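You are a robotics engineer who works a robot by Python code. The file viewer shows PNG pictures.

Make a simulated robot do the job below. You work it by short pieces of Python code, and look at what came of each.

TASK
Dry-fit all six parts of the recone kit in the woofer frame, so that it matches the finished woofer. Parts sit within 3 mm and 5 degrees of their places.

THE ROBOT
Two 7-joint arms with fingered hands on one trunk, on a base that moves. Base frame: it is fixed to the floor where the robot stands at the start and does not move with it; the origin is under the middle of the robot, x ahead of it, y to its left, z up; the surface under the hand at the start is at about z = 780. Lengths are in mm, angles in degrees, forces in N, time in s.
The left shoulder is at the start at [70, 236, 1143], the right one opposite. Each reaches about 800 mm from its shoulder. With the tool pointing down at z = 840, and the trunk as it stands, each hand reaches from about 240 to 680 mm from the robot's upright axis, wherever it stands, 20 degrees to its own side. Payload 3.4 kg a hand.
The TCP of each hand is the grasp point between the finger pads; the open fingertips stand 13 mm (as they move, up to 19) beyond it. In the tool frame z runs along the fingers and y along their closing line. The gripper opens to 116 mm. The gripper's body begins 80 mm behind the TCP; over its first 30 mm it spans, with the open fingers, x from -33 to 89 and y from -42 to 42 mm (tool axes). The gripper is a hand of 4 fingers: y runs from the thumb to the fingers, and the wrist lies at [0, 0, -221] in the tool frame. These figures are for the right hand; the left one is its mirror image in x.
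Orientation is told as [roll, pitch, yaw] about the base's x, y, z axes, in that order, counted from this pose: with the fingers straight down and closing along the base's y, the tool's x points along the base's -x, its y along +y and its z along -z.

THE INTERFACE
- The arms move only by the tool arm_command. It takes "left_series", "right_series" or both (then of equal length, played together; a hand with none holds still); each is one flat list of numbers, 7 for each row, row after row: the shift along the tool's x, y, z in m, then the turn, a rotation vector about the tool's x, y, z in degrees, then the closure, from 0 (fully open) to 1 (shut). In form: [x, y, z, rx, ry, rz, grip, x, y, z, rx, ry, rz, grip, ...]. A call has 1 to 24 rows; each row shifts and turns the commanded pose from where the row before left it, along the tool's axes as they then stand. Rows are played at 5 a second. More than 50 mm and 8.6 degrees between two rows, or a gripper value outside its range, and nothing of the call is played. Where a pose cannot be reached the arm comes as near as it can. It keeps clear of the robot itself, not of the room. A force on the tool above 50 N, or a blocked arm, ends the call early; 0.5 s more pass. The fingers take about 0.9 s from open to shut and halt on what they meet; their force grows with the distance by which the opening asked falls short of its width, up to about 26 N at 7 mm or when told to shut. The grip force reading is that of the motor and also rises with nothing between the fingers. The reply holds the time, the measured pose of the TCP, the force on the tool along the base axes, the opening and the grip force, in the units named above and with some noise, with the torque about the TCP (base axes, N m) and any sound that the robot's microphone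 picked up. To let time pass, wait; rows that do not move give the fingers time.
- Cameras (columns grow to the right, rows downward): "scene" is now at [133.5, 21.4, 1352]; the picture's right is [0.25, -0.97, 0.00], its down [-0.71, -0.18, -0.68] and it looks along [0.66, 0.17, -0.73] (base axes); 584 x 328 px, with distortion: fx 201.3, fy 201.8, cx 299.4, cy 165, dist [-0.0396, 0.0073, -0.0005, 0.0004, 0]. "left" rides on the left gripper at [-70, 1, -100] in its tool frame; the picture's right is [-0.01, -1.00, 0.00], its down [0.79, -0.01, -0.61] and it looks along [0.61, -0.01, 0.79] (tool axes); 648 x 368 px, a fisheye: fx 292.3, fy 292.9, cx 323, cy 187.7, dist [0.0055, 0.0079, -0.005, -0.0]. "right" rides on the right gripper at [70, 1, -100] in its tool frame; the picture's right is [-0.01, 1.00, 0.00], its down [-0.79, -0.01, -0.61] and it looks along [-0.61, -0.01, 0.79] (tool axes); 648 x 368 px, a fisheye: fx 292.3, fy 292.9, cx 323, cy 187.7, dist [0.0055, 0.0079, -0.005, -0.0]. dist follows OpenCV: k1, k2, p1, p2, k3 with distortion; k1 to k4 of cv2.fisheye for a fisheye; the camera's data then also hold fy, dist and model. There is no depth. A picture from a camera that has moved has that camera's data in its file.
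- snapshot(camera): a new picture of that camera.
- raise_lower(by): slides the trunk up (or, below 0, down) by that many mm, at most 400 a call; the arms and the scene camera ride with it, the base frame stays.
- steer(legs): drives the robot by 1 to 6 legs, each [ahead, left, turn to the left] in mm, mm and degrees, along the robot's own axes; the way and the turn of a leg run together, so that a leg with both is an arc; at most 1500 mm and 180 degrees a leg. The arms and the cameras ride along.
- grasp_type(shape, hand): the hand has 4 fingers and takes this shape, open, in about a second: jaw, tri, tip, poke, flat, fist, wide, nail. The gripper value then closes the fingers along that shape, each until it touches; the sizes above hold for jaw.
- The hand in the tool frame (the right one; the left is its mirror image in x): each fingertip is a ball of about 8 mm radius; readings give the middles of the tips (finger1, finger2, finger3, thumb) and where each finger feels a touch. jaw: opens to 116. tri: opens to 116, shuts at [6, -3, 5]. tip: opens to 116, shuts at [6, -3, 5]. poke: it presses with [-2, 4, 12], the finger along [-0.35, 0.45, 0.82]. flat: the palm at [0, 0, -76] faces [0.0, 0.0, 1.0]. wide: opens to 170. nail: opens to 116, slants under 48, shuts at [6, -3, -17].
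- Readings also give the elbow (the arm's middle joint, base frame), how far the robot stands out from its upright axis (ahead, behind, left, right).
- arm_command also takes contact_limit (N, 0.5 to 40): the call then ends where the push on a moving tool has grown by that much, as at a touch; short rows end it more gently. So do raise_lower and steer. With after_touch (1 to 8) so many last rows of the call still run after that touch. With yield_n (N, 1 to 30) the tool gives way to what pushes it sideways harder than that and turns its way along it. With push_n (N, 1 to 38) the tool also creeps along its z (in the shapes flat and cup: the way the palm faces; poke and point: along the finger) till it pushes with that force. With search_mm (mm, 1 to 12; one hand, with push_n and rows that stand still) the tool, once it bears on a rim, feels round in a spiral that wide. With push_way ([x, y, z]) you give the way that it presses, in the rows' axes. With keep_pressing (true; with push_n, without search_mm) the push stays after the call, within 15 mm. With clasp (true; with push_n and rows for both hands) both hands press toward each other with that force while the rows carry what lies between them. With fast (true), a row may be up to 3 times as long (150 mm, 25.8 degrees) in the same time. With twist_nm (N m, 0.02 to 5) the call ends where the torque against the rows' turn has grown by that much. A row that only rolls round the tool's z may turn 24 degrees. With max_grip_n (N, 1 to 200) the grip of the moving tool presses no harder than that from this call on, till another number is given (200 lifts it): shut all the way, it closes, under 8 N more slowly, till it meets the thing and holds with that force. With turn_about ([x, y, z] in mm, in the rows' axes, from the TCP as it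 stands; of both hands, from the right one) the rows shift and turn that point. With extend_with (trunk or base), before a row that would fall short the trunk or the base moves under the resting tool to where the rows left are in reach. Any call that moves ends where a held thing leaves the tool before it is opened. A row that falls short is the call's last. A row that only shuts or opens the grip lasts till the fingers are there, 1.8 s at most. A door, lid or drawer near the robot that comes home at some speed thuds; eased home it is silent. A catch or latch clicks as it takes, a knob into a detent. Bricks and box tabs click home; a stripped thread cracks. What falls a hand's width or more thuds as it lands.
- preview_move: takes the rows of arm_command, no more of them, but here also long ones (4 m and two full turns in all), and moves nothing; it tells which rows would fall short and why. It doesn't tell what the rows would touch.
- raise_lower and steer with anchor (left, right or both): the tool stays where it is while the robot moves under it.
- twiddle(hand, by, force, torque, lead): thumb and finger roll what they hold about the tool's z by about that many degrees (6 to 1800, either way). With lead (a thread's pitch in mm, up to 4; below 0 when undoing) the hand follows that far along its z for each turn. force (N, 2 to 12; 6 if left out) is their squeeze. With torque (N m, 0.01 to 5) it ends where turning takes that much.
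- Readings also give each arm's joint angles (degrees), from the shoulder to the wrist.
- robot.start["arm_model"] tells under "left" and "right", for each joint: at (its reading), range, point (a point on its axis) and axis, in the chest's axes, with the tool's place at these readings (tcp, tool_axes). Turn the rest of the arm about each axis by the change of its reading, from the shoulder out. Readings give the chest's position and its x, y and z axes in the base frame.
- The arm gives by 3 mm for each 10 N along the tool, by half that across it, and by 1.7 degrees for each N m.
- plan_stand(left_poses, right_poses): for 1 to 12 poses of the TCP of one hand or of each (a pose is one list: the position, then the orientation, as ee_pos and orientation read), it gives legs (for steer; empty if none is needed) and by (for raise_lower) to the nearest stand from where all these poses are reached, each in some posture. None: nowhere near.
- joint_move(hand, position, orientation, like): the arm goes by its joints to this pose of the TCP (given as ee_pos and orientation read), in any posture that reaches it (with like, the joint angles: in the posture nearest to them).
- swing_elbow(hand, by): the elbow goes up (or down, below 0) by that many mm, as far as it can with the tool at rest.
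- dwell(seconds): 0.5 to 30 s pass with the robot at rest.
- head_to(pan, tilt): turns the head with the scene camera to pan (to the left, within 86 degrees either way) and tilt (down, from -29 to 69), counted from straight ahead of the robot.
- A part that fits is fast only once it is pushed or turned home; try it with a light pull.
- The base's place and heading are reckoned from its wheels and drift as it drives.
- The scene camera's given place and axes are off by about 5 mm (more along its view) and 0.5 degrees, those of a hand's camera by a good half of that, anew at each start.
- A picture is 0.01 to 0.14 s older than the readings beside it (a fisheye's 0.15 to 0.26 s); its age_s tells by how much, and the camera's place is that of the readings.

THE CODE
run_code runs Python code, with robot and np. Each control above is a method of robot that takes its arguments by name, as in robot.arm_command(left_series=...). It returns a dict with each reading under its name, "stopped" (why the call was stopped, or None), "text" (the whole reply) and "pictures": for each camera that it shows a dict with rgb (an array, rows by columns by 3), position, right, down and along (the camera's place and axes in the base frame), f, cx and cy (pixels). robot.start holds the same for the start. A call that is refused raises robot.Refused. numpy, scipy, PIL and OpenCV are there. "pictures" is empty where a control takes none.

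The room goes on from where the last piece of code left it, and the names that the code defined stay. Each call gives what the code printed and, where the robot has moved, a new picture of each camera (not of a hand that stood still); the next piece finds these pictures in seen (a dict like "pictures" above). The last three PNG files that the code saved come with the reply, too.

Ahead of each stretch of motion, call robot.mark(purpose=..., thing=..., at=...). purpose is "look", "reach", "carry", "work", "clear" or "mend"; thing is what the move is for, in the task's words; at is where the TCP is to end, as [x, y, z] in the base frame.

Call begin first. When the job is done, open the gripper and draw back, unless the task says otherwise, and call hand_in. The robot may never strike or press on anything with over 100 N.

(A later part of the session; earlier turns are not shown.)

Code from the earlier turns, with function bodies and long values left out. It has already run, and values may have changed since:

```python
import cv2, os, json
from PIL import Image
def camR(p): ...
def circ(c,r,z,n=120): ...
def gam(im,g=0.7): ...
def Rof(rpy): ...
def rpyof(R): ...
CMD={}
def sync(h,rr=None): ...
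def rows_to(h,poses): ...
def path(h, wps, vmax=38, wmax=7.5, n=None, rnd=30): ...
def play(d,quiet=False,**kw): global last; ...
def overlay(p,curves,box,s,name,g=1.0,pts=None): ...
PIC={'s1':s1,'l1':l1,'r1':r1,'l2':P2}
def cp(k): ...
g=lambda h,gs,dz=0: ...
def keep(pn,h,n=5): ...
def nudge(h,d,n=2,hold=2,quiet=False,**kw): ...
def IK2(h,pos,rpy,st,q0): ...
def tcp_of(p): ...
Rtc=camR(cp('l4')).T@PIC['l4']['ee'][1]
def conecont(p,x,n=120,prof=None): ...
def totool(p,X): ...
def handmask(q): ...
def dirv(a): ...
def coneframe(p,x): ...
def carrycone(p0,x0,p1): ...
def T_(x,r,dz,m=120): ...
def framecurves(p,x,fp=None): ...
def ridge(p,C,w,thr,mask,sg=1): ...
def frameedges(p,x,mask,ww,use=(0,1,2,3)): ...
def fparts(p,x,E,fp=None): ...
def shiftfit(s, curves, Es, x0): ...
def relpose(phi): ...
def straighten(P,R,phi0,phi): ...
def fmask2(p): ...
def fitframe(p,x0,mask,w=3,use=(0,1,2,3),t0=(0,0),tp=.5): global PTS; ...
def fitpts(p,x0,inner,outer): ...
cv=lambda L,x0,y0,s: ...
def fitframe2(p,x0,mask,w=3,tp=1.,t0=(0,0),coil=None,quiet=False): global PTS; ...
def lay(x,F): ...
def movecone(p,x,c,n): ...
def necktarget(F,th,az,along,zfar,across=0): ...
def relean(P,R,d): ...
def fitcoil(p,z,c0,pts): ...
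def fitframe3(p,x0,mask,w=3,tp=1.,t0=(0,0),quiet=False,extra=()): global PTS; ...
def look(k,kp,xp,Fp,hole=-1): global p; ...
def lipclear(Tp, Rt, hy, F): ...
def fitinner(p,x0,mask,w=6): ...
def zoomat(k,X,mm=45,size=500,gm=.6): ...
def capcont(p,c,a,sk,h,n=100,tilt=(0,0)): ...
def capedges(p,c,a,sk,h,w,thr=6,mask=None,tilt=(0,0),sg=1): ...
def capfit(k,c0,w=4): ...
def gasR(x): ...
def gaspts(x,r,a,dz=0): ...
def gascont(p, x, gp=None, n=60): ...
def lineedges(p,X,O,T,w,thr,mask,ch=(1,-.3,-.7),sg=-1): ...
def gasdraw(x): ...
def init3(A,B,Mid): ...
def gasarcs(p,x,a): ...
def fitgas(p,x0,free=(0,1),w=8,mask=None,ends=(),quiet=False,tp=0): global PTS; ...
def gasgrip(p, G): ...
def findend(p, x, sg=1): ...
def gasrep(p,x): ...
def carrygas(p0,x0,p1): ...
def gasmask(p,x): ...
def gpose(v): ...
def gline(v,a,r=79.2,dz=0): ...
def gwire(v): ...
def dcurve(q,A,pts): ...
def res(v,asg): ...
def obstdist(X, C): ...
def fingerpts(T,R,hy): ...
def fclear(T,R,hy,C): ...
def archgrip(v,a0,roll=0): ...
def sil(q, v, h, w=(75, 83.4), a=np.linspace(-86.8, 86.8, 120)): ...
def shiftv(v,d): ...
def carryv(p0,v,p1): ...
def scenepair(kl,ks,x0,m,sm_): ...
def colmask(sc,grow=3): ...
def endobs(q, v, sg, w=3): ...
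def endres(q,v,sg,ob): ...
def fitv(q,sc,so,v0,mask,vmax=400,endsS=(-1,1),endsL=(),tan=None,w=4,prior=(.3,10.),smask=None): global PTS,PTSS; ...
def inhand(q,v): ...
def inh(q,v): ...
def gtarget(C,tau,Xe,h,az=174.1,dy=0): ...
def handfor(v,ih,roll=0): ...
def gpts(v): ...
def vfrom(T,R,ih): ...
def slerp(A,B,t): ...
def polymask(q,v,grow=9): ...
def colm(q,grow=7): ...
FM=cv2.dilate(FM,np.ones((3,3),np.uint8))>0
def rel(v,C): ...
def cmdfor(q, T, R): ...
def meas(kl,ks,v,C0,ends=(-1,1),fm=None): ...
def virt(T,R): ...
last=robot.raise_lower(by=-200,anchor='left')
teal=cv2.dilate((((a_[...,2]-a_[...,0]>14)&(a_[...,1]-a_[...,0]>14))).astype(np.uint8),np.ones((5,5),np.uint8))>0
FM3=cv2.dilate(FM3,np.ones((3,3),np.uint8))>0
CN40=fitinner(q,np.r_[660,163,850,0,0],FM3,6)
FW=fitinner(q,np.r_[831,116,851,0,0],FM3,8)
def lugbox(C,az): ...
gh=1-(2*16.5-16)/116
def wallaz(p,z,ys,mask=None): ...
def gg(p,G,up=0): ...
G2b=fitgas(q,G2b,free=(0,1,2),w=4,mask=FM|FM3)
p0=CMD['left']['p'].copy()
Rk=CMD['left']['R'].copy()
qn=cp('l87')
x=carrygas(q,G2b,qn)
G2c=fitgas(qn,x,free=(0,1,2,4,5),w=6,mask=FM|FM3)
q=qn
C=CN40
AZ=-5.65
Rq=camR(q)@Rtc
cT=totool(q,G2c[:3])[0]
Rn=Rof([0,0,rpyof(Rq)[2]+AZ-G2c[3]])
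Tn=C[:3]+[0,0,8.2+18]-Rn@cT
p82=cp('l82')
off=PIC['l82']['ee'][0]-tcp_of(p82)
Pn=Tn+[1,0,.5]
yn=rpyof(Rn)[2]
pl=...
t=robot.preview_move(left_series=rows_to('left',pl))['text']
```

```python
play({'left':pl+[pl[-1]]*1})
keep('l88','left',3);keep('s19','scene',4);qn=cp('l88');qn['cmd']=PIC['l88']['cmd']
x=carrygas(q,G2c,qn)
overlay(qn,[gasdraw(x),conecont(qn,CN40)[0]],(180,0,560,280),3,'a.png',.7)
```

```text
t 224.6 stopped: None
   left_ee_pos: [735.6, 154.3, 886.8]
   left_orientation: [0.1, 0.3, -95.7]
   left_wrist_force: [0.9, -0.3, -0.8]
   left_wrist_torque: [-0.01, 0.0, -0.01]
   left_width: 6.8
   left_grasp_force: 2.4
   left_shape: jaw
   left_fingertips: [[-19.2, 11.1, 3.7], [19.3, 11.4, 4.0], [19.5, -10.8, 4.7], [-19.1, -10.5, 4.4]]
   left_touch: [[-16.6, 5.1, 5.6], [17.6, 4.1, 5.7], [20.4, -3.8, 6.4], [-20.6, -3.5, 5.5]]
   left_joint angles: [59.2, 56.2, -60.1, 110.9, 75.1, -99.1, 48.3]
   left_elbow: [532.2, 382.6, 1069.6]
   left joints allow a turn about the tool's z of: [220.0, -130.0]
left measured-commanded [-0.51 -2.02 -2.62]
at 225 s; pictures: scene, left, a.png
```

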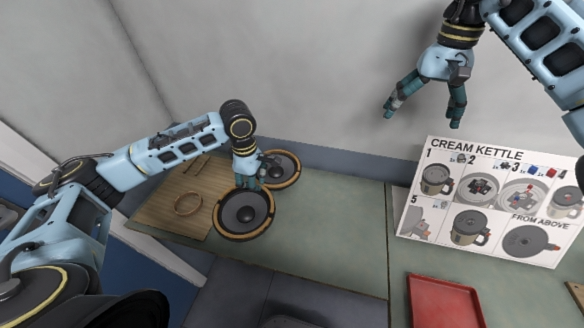

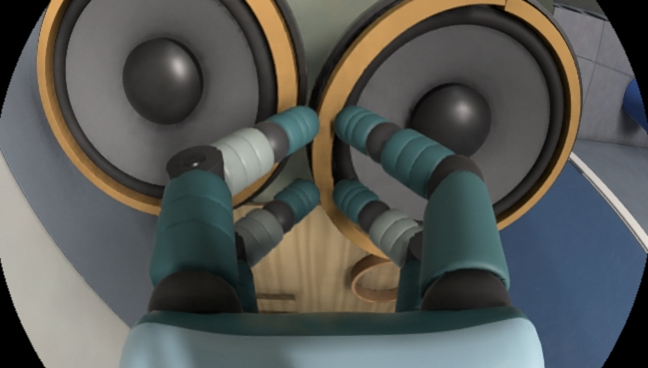

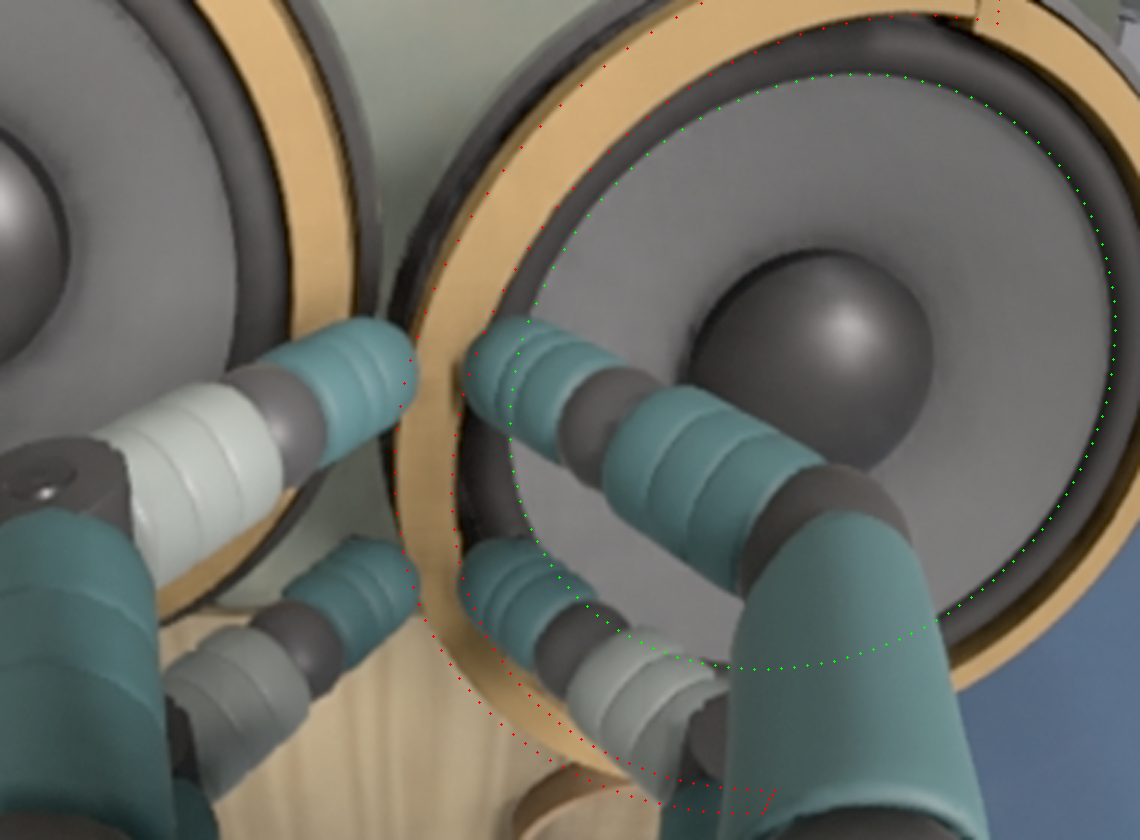

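```python
q=qn;FMc=FM|(cv2.erode(FM3.astype(np.uint8),np.ones((3,3),np.uint8))>0)&teal
CN41=fitinner(q,CN40,FM|gasmask(q,x),4)
FW2=fitinner(q,FW,FM|FM3,4)
x2=x.copy();x2[5]-=4;x2[2]-=5.4
for it in range(2):
    x2=fitgas(q,x2,free=(0,1,2,4,5),w=5 if it==0 else 2,mask=FM)
    im=q['rgb'].astype(float)
    x2=fitgas(q,x2,free=(0,1,2,4,5),w=2,mask=FM,ends=[(cv([(976,12)],180,0,3)[0],-1)]) if False else x2
gasrep(q,x2)
def rel2(x,C):
    u=np.r_[dirv(AZ)[:2],0];Y=np.r_[dirv(AZ+90)[:2],0];B=np.c_[u,Y,[0,0,1]]
    P=(gaspts(x,79.2,[-86.9,0,86.9],-8.2)-C[:3])@B;print('  bottom: end-',P[0].round(1),'middle',P[1].round(1),'end+',P[2].round(1));return P
rel2(x2,CN41)
overlay(q,[gasdraw(x2),gasdraw(np.r_[CN41[:3]+[0,0,8.2],174.6,0,0]),lugbox(CN41,264.1)],(460,0,550,40),12,'a.png',.7)
overlay(q,[gasdraw(x2),conecont(q,CN41)[0]],(280,0,600,280),3,'b.png',.7,PTS)
sc=cp('s19');Image.fromarray(cv2.resize(gam(sc['rgb'],.6)[165:250,200:290],None,fx=11,fy=11,interpolation=cv2.INTER_CUBIC)).save('c.png')
```

```text
inner [658.44 163.63 850.58  -0.24   0.08] 129 0.07
  inner [828.99 117.35 850.1   -0.16   0.25] 108 0.06
  gasket [658.08 162.34 871.94  -5.35  -0.77  -3.05] 85 0.09 middle [736.82 154.98 876.23] sd [0.06 0.08 0.5  0.16 0.39]
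  gasket [658.08 162.34 871.94  -5.35  -0.77  -3.05] 85 0.09 middle [736.82 154.98 876.23] sd [0.06 0.08 0.5  0.16 0.39]
  in tool: centre [ -1.24 -77.22  15.21] grip pt [-0.71 -0.48 11.17] normal [  0.91  -3.01 -57.21] axis [ 0.39 57.22 -3.01]
  bottom: end- [  4.9 -80.4  14.1] middle [79.3 -1.  17.5] end+ [ 4.1 77.7 12.7]
at 225 s; pictures: a.png, b.png, c.png
```

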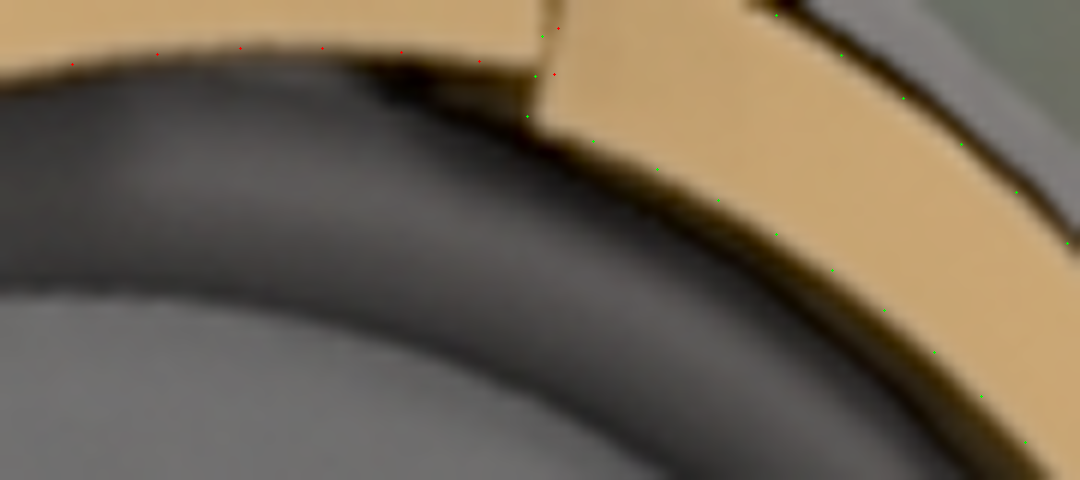

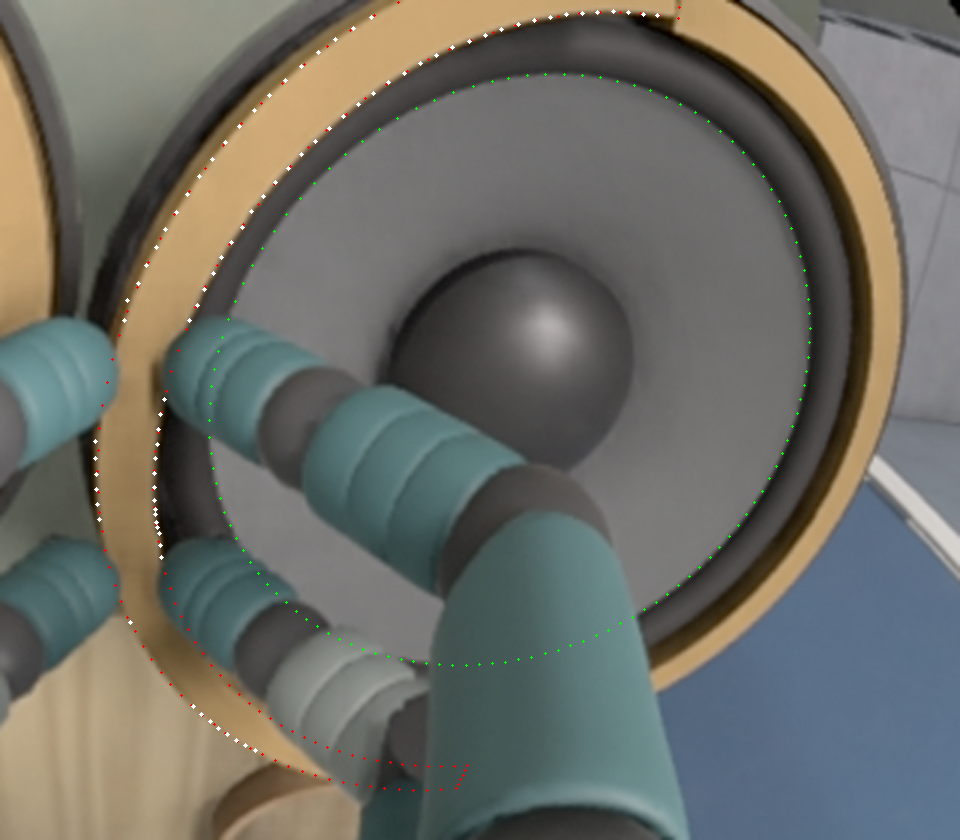

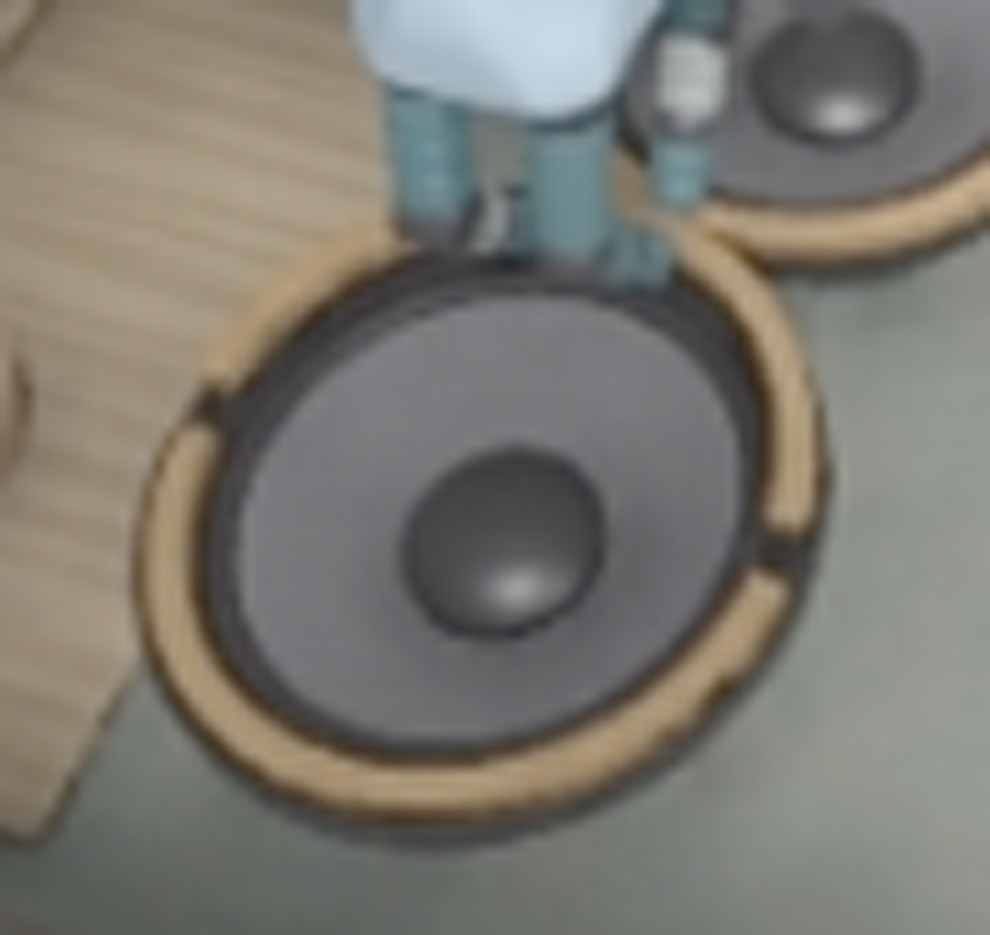

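```python
x2[3]=-5.15;C=CN41
def flat_target(C,Xe,hm,he,tx=0):
    sl=np.degrees(np.arcsin((hm-he)/74.9));u=np.r_[dirv(AZ)[:2],0];Y=np.r_[dirv(AZ+90)[:2],0];rv=-Y*sl+u*tx
    x=np.r_[0,0,0,AZ,rv[:2]];e=gaspts(x,79.2,[-86.9,86.9],-8.2).mean(0);x[:3]=C[:3]+u*Xe+[0,0,he]-e;return x
def hand2(q,x,xt):
    A=gasR(xt)@gasR(x).T;return xt[:3]+A@(tcp_of(q)-x[:3]),A@camR(q)@Rtc
xt=flat_target(C,4.6,7.4,1.3,-.2);rel2(xt,C);T,R=hand2(q,x2,xt);P,Rc=cmdfor(q,T,R);print(T-tcp_of(q),rpyof(Rc),rpyof(CMD['left']['R']))
p0=CMD['left']['p'].copy();d=P-p0
pl=[(p0+d*[f1,f1,f2],slerp(CMD['left']['R'],Rc,f1),.97) for f1,f2 in[(.6,.3),(1,.7),(1,1),(1,1)]]
play({'left':pl})
keep('l89','left',3);keep('s20','scene',4);qn=cp('l89');qn['cmd']=PIC['l89']['cmd']
x=carrygas(q,x2,qn);q=qn
CN42=fitinner(q,CN41,FM|gasmask(q,x),4)
x3=fitgas(q,x,free=(0,1,2,4,5),w=4,mask=FM);gasrep(q,x3);rel2(x,CN42);rel2(x3,CN42)
overlay(q,[gasdraw(x3),gasdraw(np.r_[CN42[:3]+[0,0,8.2],174.6,0,0]),lugbox(CN42,264.1)],(460,0,550,40),12,'a.png',.7)
overlay(q,[gasdraw(x3),conecont(q,CN42)[0]],(280,0,600,280),3,'b.png',.7)
sc=cp('s20');Image.fromarray(cv2.resize(gam(sc['rgb'],.6)[165:250,200:290],None,fx=11,fy=11,interpolation=cv2.INTER_CUBIC)).save('c.png')
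```

```text
bottom: end- [  4.6 -79.1   1.6] middle [79.3  0.   7.4] end+ [ 4.6 79.1  1. ]
[ -0.49   0.67 -10.13] [  1.56   0.32 -96.49] [  0.   0. -96.]
t 225.7 stopped: None
   left_ee_pos: [736.7, 156.0, 875.4]
   left_orientation: [1.6, 0.6, -96.1]
   left_wrist_force: [0.0, 0.0, -0.3]
   left_wrist_torque: [-0.04, -0.03, 0.04]
   left_width: 6.8
   left_grasp_force: 2.2
   left_shape: jaw
   left_fingertips: [[-19.2, 11.1, 3.7], [19.3, 11.4, 4.0], [19.5, -10.8, 4.7], [-19.1, -10.5, 4.4]]
   left_touch: [[-17.6, 4.9, 5.5], [17.1, 4.0, 6.0], [20.6, -3.6, 6.8], [-20.3, -3.9, 6.2]]
   left_joint angles: [57.8, 56.8, -60.7, 111.8, 72.9, -96.9, 48.1]
   left_elbow: [528.5, 382.8, 1065.8]
   left joints allow a turn about the tool's z of: [220.0, -130.0]
left measured-commanded [ 1.08 -0.99 -3.89]
  inner [658.75 163.7  848.25  -0.12  -0.  ] 128 0.07
  gasket [659.42 163.33 858.87  -5.74  -0.39  -4.28] 84 0.11 middle [738.   155.43 864.81] sd [0.06 0.08 0.44 0.15 0.34]
  in tool: centre [ -1.32 -77.32  15.08] grip pt [-0.53 -0.56 11.32] normal [  0.85  -2.82 -57.22] axis [ 0.59 57.23 -2.81]
  bottom: end- [  5.6 -79.3   2.7] middle [80.4 -0.3  8.5] end+ [ 5.8 78.8  2.6]
  bottom: end- [  5.5 -79.4   2.7] middle [80.3 -0.4  8.4] end+ [ 5.7 78.8  2.8]
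at 226 s; pictures: scene, left, a.png, b.png, c.png
```

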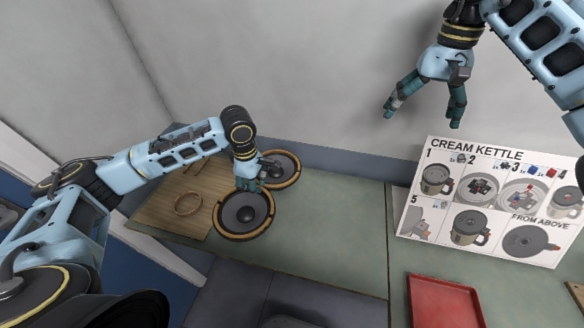

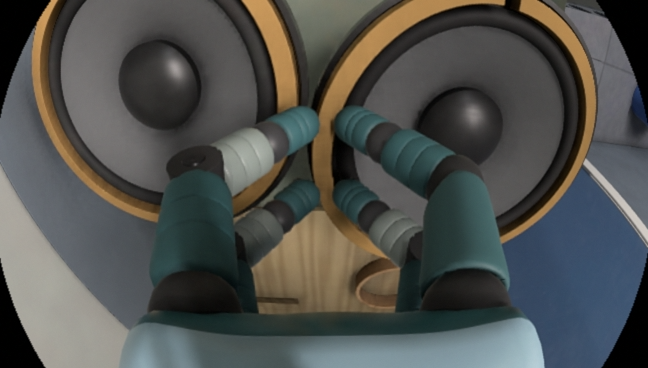

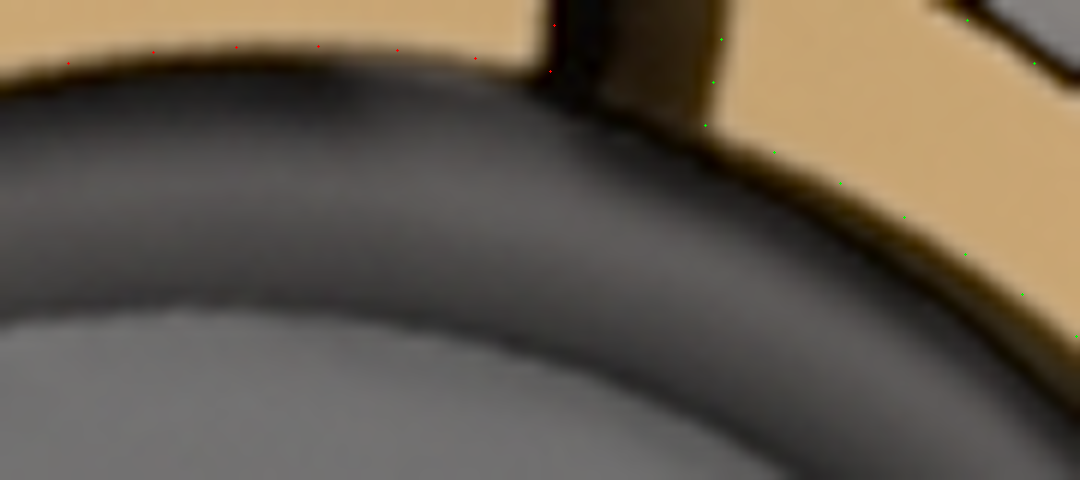

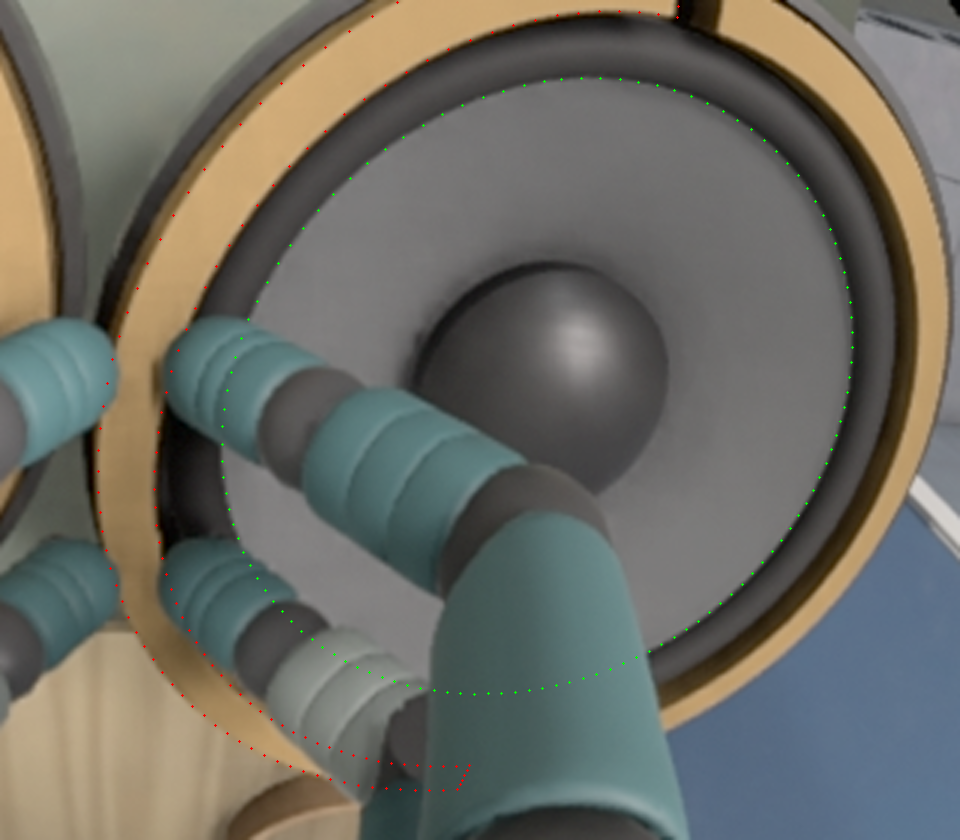

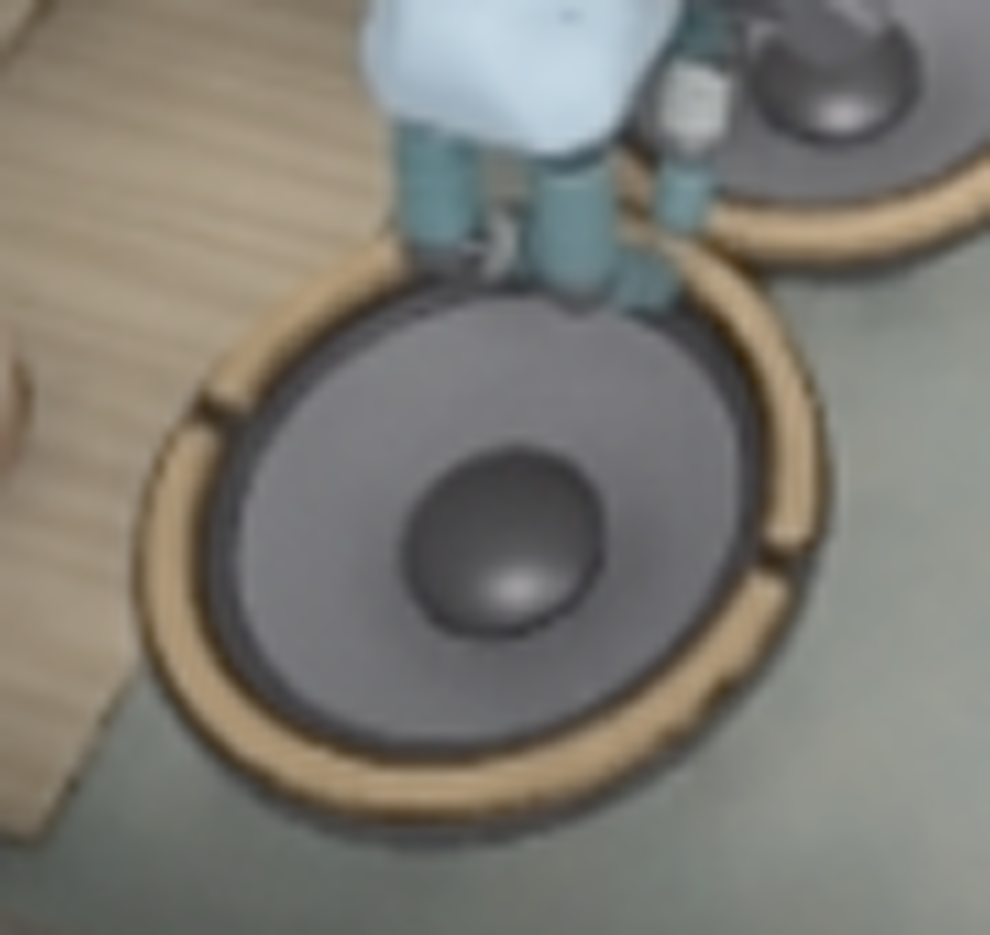

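```python
nudge('left',[-1.0,.4,0],n=1,hold=2)
keep('l90','left',3);qn=cp('l90');qn['cmd']=PIC['l90']['cmd']
x=carrygas(q,x3,qn);q=qn
CN43=fitinner(q,CN42,FM|gasmask(q,x),4)
x4=fitgas(q,x,free=(0,1,2,4,5),w=4,mask=FM);gasrep(q,x4);rel2(x,CN43);rel2(x4,CN43)
overlay(q,[gasdraw(x4),gasdraw(np.r_[CN43[:3]+[0,0,8.2],174.6,0,0]),lugbox(CN43,264.1)],(460,0,550,40),12,'a.png',.7)
overlay(q,[circ(CN43,85,CN43[2]+4.2,300),circ(CN43,88.1,CN43[2]+4.2,300)],(270,0,420,220),4,'b.png',.45)
```

```text
t 226.9 stopped: None
   left_ee_pos: [734.9, 157.0, 875.9]
   left_orientation: [1.6, 0.6, -96.1]
   left_wrist_force: [1.3, 0.8, -0.4]
   left_mean force: [0.01, -0.06, -0.07]
   left_wrist_torque: [-0.01, -0.01, 0.01]
   left_width: 6.7
   left_grasp_force: 1.5
   left_shape: jaw
   left_fingertips: [[-19.2, 11.1, 3.7], [19.3, 11.4, 4.0], [19.5, -10.8, 4.7], [-19.1, -10.5, 4.4]]
   left_touch: [[-17.2, 5.1, 6.2], [17.6, 4.0, 6.4], [19.7, -4.0, 7.5], [-20.1, -3.9, 6.0]]
   left_joint angles: [57.6, 57.1, -60.7, 112.1, 73.0, -96.9, 48.2]
   left_elbow: [526.9, 385.4, 1067.9]
   left joints allow a turn about the tool's z of: [220.0, -130.0]
left measured-commanded [ 0.28 -0.39 -3.39]
  inner [657.54 164.28 849.24  -0.16   0.06] 126 0.06
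  gasket [657.06 164.03 858.66  -5.59  -0.26  -3.37] 86 0.14 middle [735.75 156.32 863.32] sd [0.07 0.09 0.51 0.18 0.4 ]
  in tool: centre [ -1.5  -77.08  13.66] grip pt [-0.73 -0.27 11.25] normal [  0.73  -1.8  -57.27] axis [ 0.57 57.27 -1.8 ]
  bottom: end- [  4.3 -79.2   0.2] middle [78.9 -0.   5.9] end+ [ 4.2 79.   0.1]
  bottom: end- [  4.4 -79.4   1.4] middle [79.1 -0.2  5.9] end+ [ 4.2 78.8  1.6]
at 227 s; pictures: scene, a.png, b.png
```

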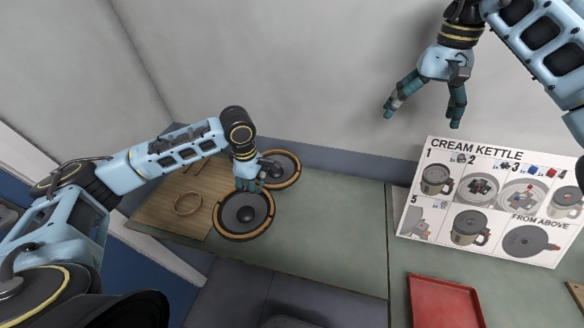

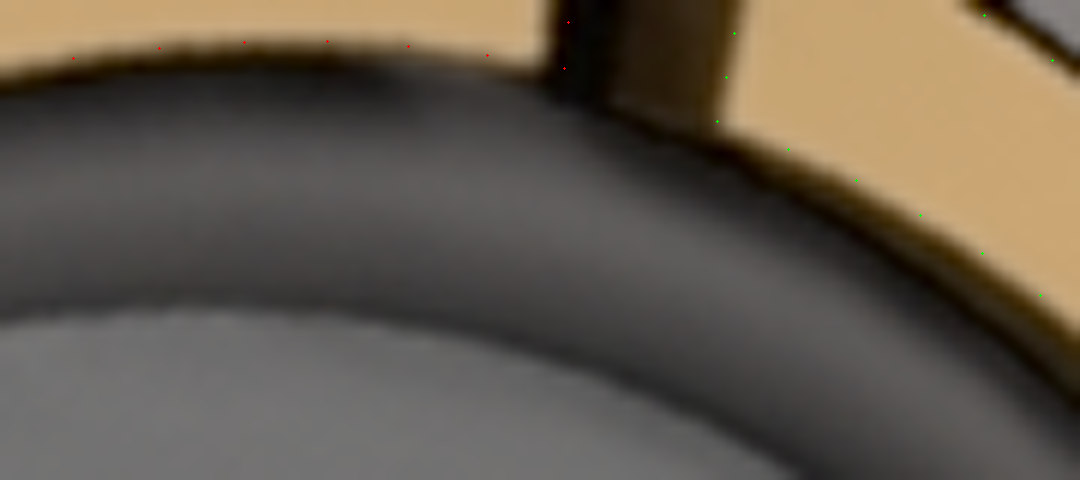

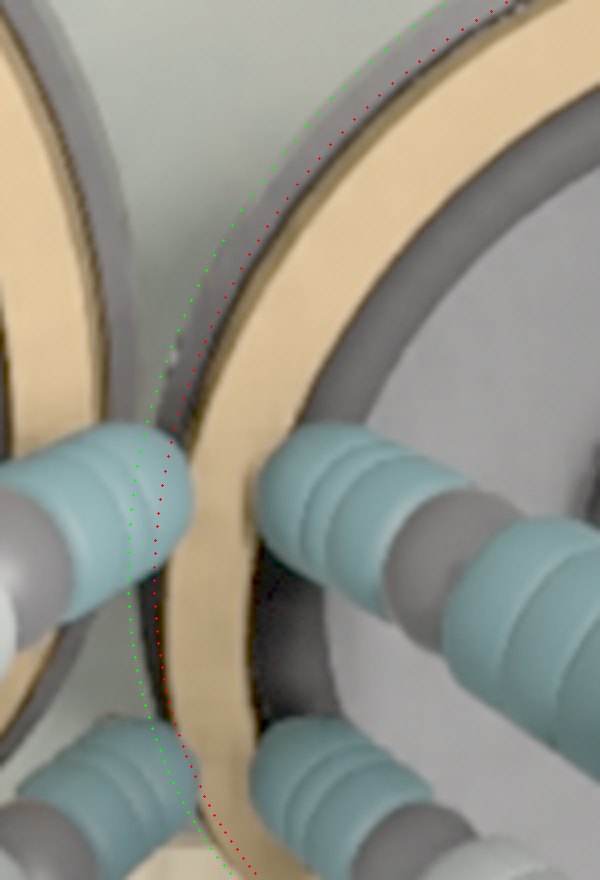

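```python
robot.mark(purpose='clear',thing='gasket (second half)',at=[690,128,930])
p0=CMD['left']['p'].copy();Rk=CMD['left']['R'].copy();g1=1-(2*15.5-16)/116
play({'left':[(p0+[0,0,.6],Rk,g1),(p0+[0,0,1.5],Rk,g1)]},max_grip_n=200)
pl=path('left',[(p0+[-2,-1,26],None,g1),([672,122,932],[0,0,-95],gh)],vmax=28,rnd=15)
play({'left':pl+[pl[-1]]*3})
keep('l91','left',6);keep('s21','scene',8);q=cp('l91');q['cmd']=PIC['l91']['cmd']
Image.fromarray(cv2.resize(gam(q['rgb'],.6),None,fx=2,fy=2,interpolation=cv2.INTER_CUBIC)).save('a.png')
```

```text
t 228.4 stopped: None
   left_ee_pos: [734.2, 156.3, 877.0]
   left_orientation: [1.6, 0.6, -96.1]
   left_wrist_force: [-1.6, -0.3, -0.6]
   left_wrist_torque: [0.0, -0.04, -0.01]
   left_width: 15.1
   left_grasp_force: 0.1
   left_shape: jaw
   left_fingertips: [[-19.4, 14.6, 4.7], [19.4, 14.8, 4.9], [18.5, -15.2, 4.9], [-18.5, -16.0, 3.4]]
   left_joint angles: [57.8, 57.1, -60.6, 112.3, 73.1, -97.1, 48.3]
   left_elbow: [526.9, 385.4, 1067.9]
   left joints allow a turn about the tool's z of: [220.0, -130.0]
left measured-commanded [-0.42 -1.09 -3.79]
t 230.3 stopped: None
   left_ee_pos: [670.3, 121.4, 928.3]
   left_orientation: [0.1, 0.2, -94.7]
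   left_wrist_force: [0.2, -0.1, -1.1]
   left_mean force: [-0.15, 0.34, 0.55]
   left_wrist_torque: [0.01, 0.01, -0.02]
   left_width: 17.0
   left_grasp_force: 0.0
   left_shape: jaw
   left_fingertips: [[-19.2, 17.4, 4.8], [19.1, 15.7, 5.3], [19.4, -16.4, 5.0], [-18.5, -16.0, 3.4]]
   left_joint angles: [60.3, 56.5, -56.8, 125.9, 81.0, -105.5, 63.6]
   left_elbow: [534.2, 385.2, 1074.4]
   left joints allow a turn about the tool's z of: [230.0, -110.0]
left measured-commanded [-1.7 -0.6 -3.7]
at 230 s; pictures: scene, left, a.png
```

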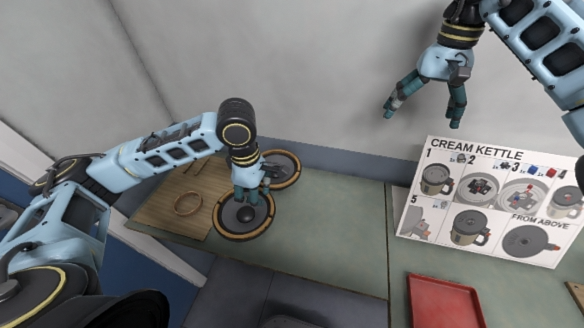

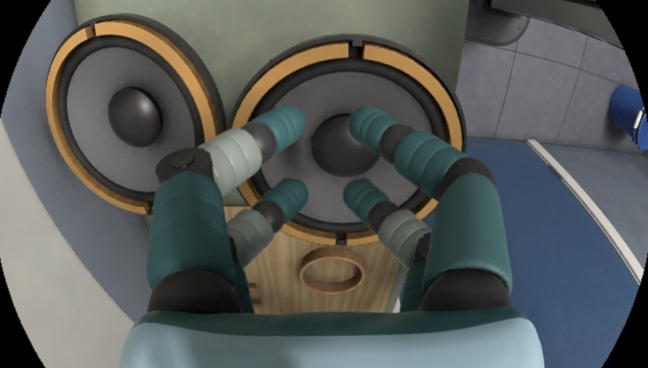

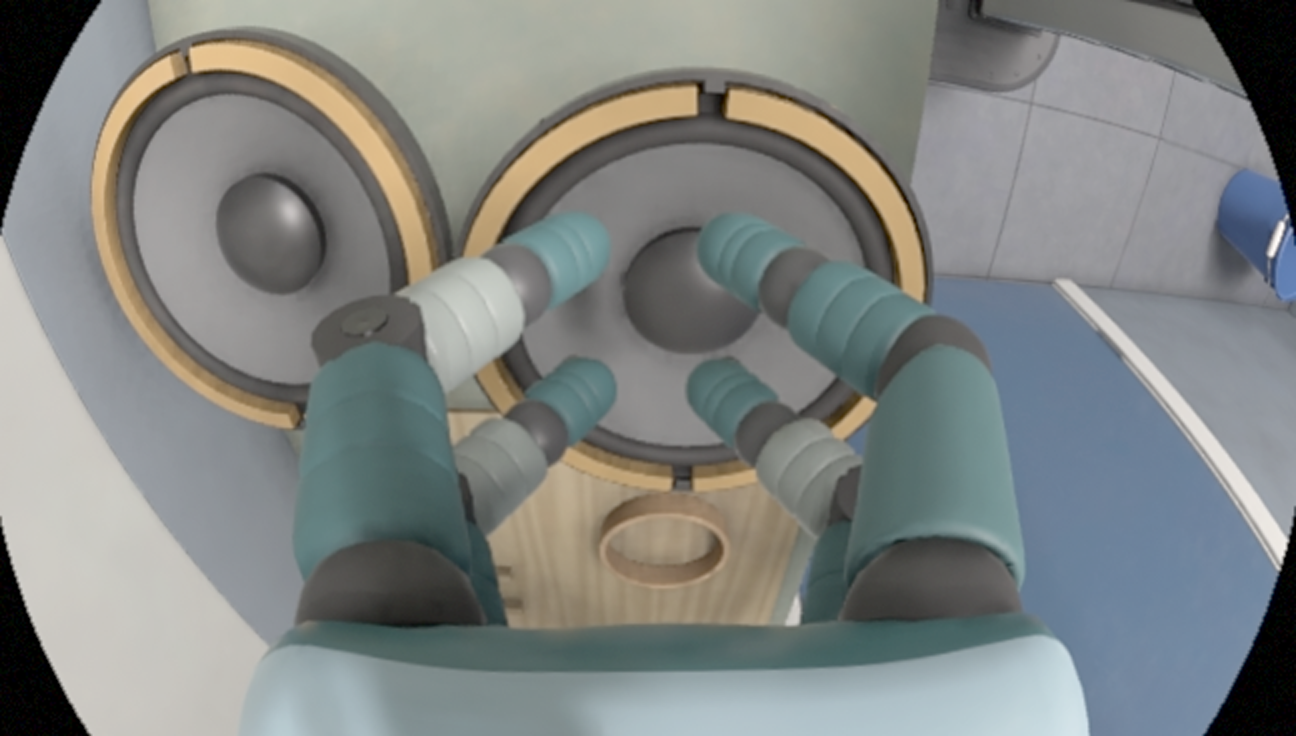

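```python
FMd=cv2.dilate(FM3.astype(np.uint8),np.ones((3,7),np.uint8))>0
CN44=fitinner(q,CN40,FMd,5);FW3=fitinner(q,FW,FMd,5);print('finished-frame',FW3[:3]-CN44[:3])
for nm,Cc,az in[('g1',CN44,174.35),('g2',CN44,-5.65),('fin near',FW3,176),('fin far',FW3,-4)]:
    Gx=fitgas(q,np.r_[Cc[:3]+[0,0,8.2],az,0,0],free=(0,1),w=3,mask=FMd,quiet=True);e=findend(q,Gx,1),findend(q,Gx,-1)
    Gy=fitgas(q,Gx,free=(0,1,2),w=2,mask=FMd,quiet=True);print(nm,'xy',(Gx[:3]-Cc[:3]).round(2),'xyz',(Gy[:3]-Cc[:3]).round(2),'ends',np.round([e[0][0],e[1][0]],2))
overlay(q,[gasdraw(np.r_[CN44[:3]+[0,0,8.2],174.35,0,0]),gasdraw(np.r_[CN44[:3]+[0,0,8.2],-5.65,0,0]),np.vstack([lugbox(CN44,264.1),lugbox(CN44,84.6)]),circ(CN44,26.83,CN44[2]-15.3),circ(CN44,88.1,CN44[2]+4.2,200)],(220,25,475,255),4,'a.png',.55)
overlay(q,[circ(FW3,26.83,FW3[2]-15.3),circ(FW3,88.1,FW3[2]+4.2,200),circ(FW3,83.4,FW3[2]+8.2,200),circ(FW3,75,FW3[2]+8.2,200)],(35,5,240,225),4,'b.png',.55)
```

```text
inner [657.52 162.56 850.8   -0.35   0.21] 100 0.06
  inner [828.23 116.55 850.03  -0.12   0.2 ] 159 0.06
finished-frame [170.71 -46.    -0.76]
g1 xy [-0.39  0.48  8.2 ] xyz [-0.54  0.62  7.93] ends [ 0.65 -0.13]
g2 xy [-0.   -0.14  8.2 ] xyz [-0.04 -0.19  8.28] ends [-0.2   0.25]
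fin near xy [-0.08 -0.14  8.2 ] xyz [-1.45 -0.55 10.86] ends [-0.23  3.15]
fin far xy [ 0.57 -0.2   8.2 ] xyz [-0.11 -0.31  8.62] ends [ 2.7 -4.3]
at 230 s; pictures: a.png, b.png
```

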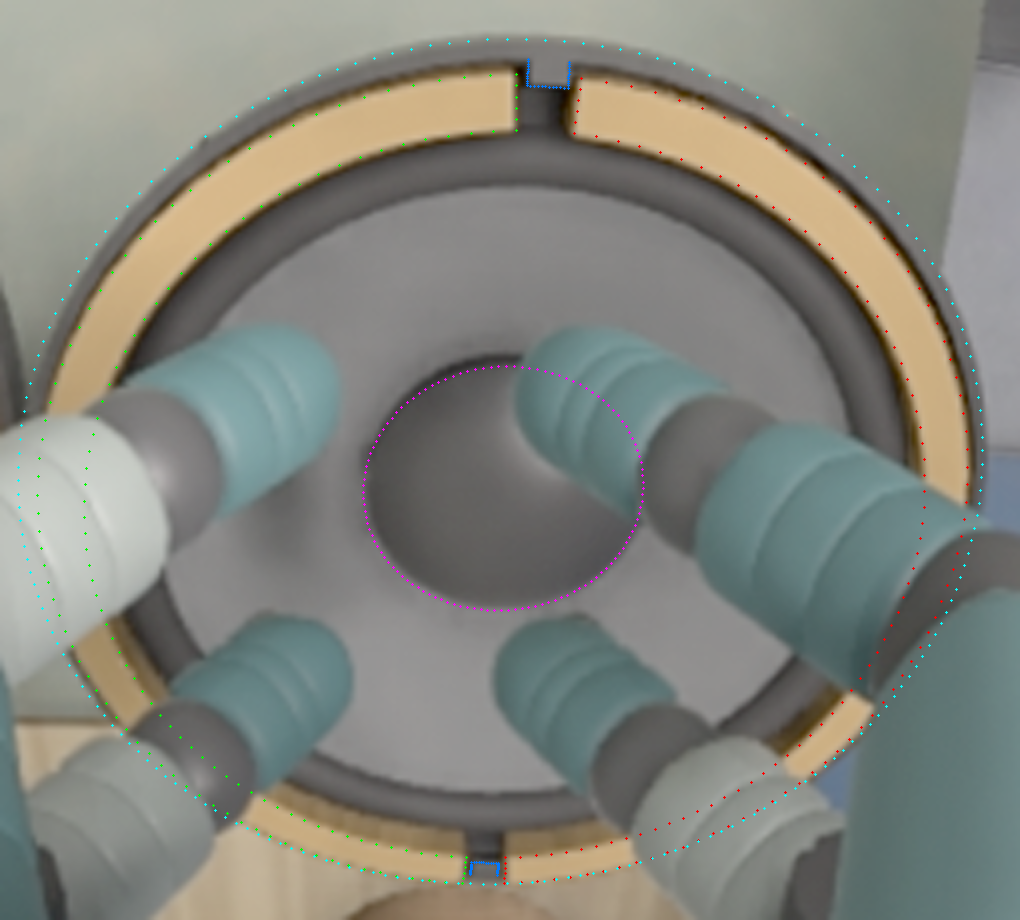

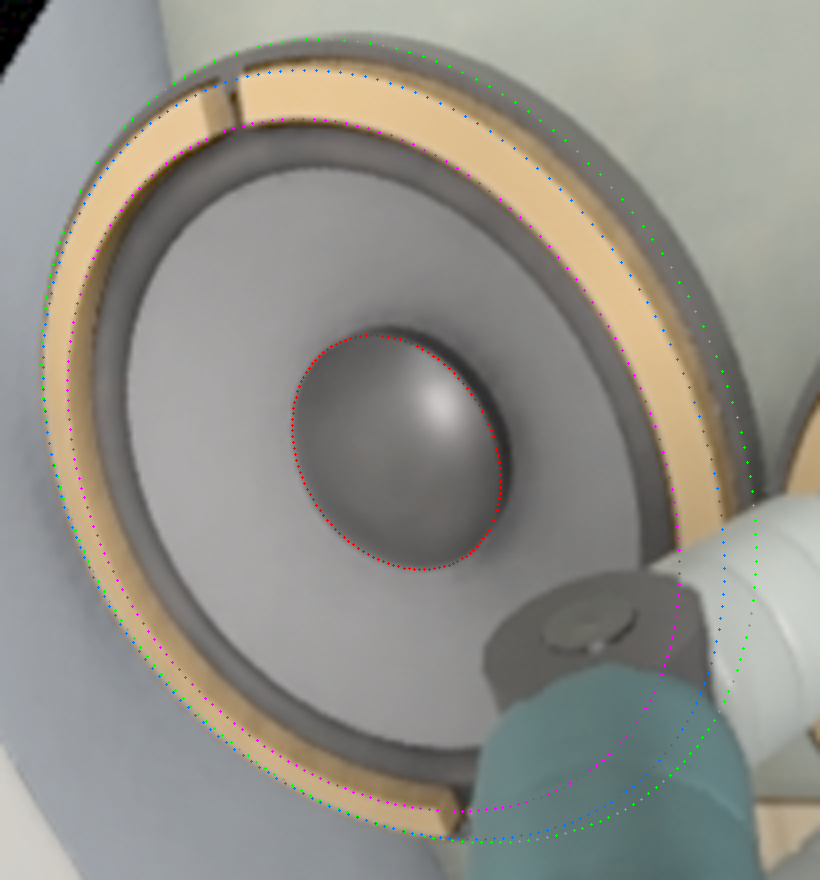

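```python
tgt,ro=[575,215,1000],[-15,0,-100]
for tgt,ro in[([575,215,1000],[-15,0,-100]),([590,200,1000],[-20,0,-100]),([590,200,1000],[20,0,-100]),([600,190,1010],[30,0,-100])]:
    qq,mg,el=IK2('left',tgt,ro,(272.7,-46,-5,1147.),np.array(last['left_joint angles']));print(tgt,ro,round(mg,1),qq.round(0),el.round(0))
pl=path('left',[([590,200,1000],[20,0,-100],0.)],vmax=34)
print(robot.preview_move(left_series=rows_to('left',pl))['text'])
```

```text
[575, 215, 1000] [-15, 0, -100] 10.3 [ 143.   79. -131.  134.  115. -103.   48.] [ 440.  441. 1193.]
[590, 200, 1000] [-20, 0, -100] 15.0 [ 138.   70. -130.  127.  120. -100.   47.] [ 472.  423. 1221.]
[590, 200, 1000] [20, 0, -100] -13.8 [ 94. 105. -73. 158.  94. -86.  49.] [ 341.  457. 1153.]
[600, 190, 1010] [30, 0, -100] -19.2 [100. 109. -78. 163.  87. -80.  50.] [ 320.  455. 1143.]
left hand would fall short: row 4, 5, 6 (row 4: joint 4 at its end (1 is at the shoulder); short by 32.0 mm and 5.0 degrees; the last pose is in reach with the trunk moved by -150.0 mm; with extend_with the robot looks for a place from which the rows are in reach)
left fingertips at the last pose, as now bent (base frame): [[604.0, 176.0, 997.0], [609.0, 214.0, 997.0], [580.0, 219.0, 986.0], [573.0, 182.0, 987.0]]
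at 230 s; pictures: scene
```

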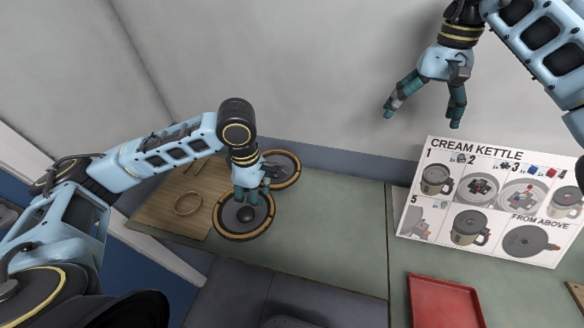

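```python
ok=False
for tgt,ro in[([690,60,1040],[20,0,-97]),([700,60,1030],[20,0,-97]),([710,60,1020],[15,0,-97])]:
    pl=path('left',[(tgt,ro,0.)],vmax=30);t=robot.preview_move(left_series=rows_to('left',pl))['text'];print(tgt,t[:160],IK2('left',tgt,ro,(272.7,-46,-5,1147.),np.array(last['left_joint angles'])))
    if 'every row is in reach' in t:ok=True;break
if ok:
    robot.mark(purpose='clear',thing='woofer frame',at=tgt)
    play({'left':pl+[pl[-1]]*3})
    keep('l92','left',5);keep('s22','scene',8);sc=cp('s22')
    Image.fromarray(cv2.resize(gam(sc['rgb'],.6)[135:250,190:320],None,fx=8,fy=8,interpolation=cv2.INTER_CUBIC)).save('a.png')
    Image.fromarray(cv2.resize(gam(cp('l92')['rgb'],.6),None,fx=2,fy=2,interpolation=cv2.INTER_CUBIC)).save('b.png')
```

```text
[690, 60, 1040] every row is in reach
left fingertips at the last pose, as now bent (base frame): [[705.0, 37.0, 1037.0], [709.0, 75.0, 1037.0], [679.0, 79.0, 1026.0], [674.0,  (array([ 96.81,  51.46, -75.96, 130.01,  86.37, -97.36,  75.44]), np.float64(13.984758964964355), array([ 565.66,  361.78, 1177.81]))
t 232.4 stopped: None
   left_ee_pos: [690.2, 59.9, 1036.9]
   left_orientation: [20.1, 0.1, -96.9]
   left_wrist_force: [0.3, 0.6, -0.3]
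   left_mean force: [0.37, 0.01, 0.2]
   left_wrist_torque: [0.04, 0.02, -0.01]
   left_width: 115.0
   left_grasp_force: 0.0
   left_shape: jaw
   left_fingertips: [[-18.5, 66.6, 4.2], [19.3, 65.6, 4.4], [19.4, -66.5, 5.1], [-18.4, -66.3, 4.1]]
   left_joint angles: [86.4, 48.9, -65.2, 130.6, 82.3, -104.2, 75.4]
   left_elbow: [573.7, 352.3, 1144.2]
   left joints allow a turn about the tool's z of: [240.0, -100.0]
left measured-commanded [ 0.2 -0.1 -3.1]
at 232 s; pictures: scene, left, a.png, b.png
```

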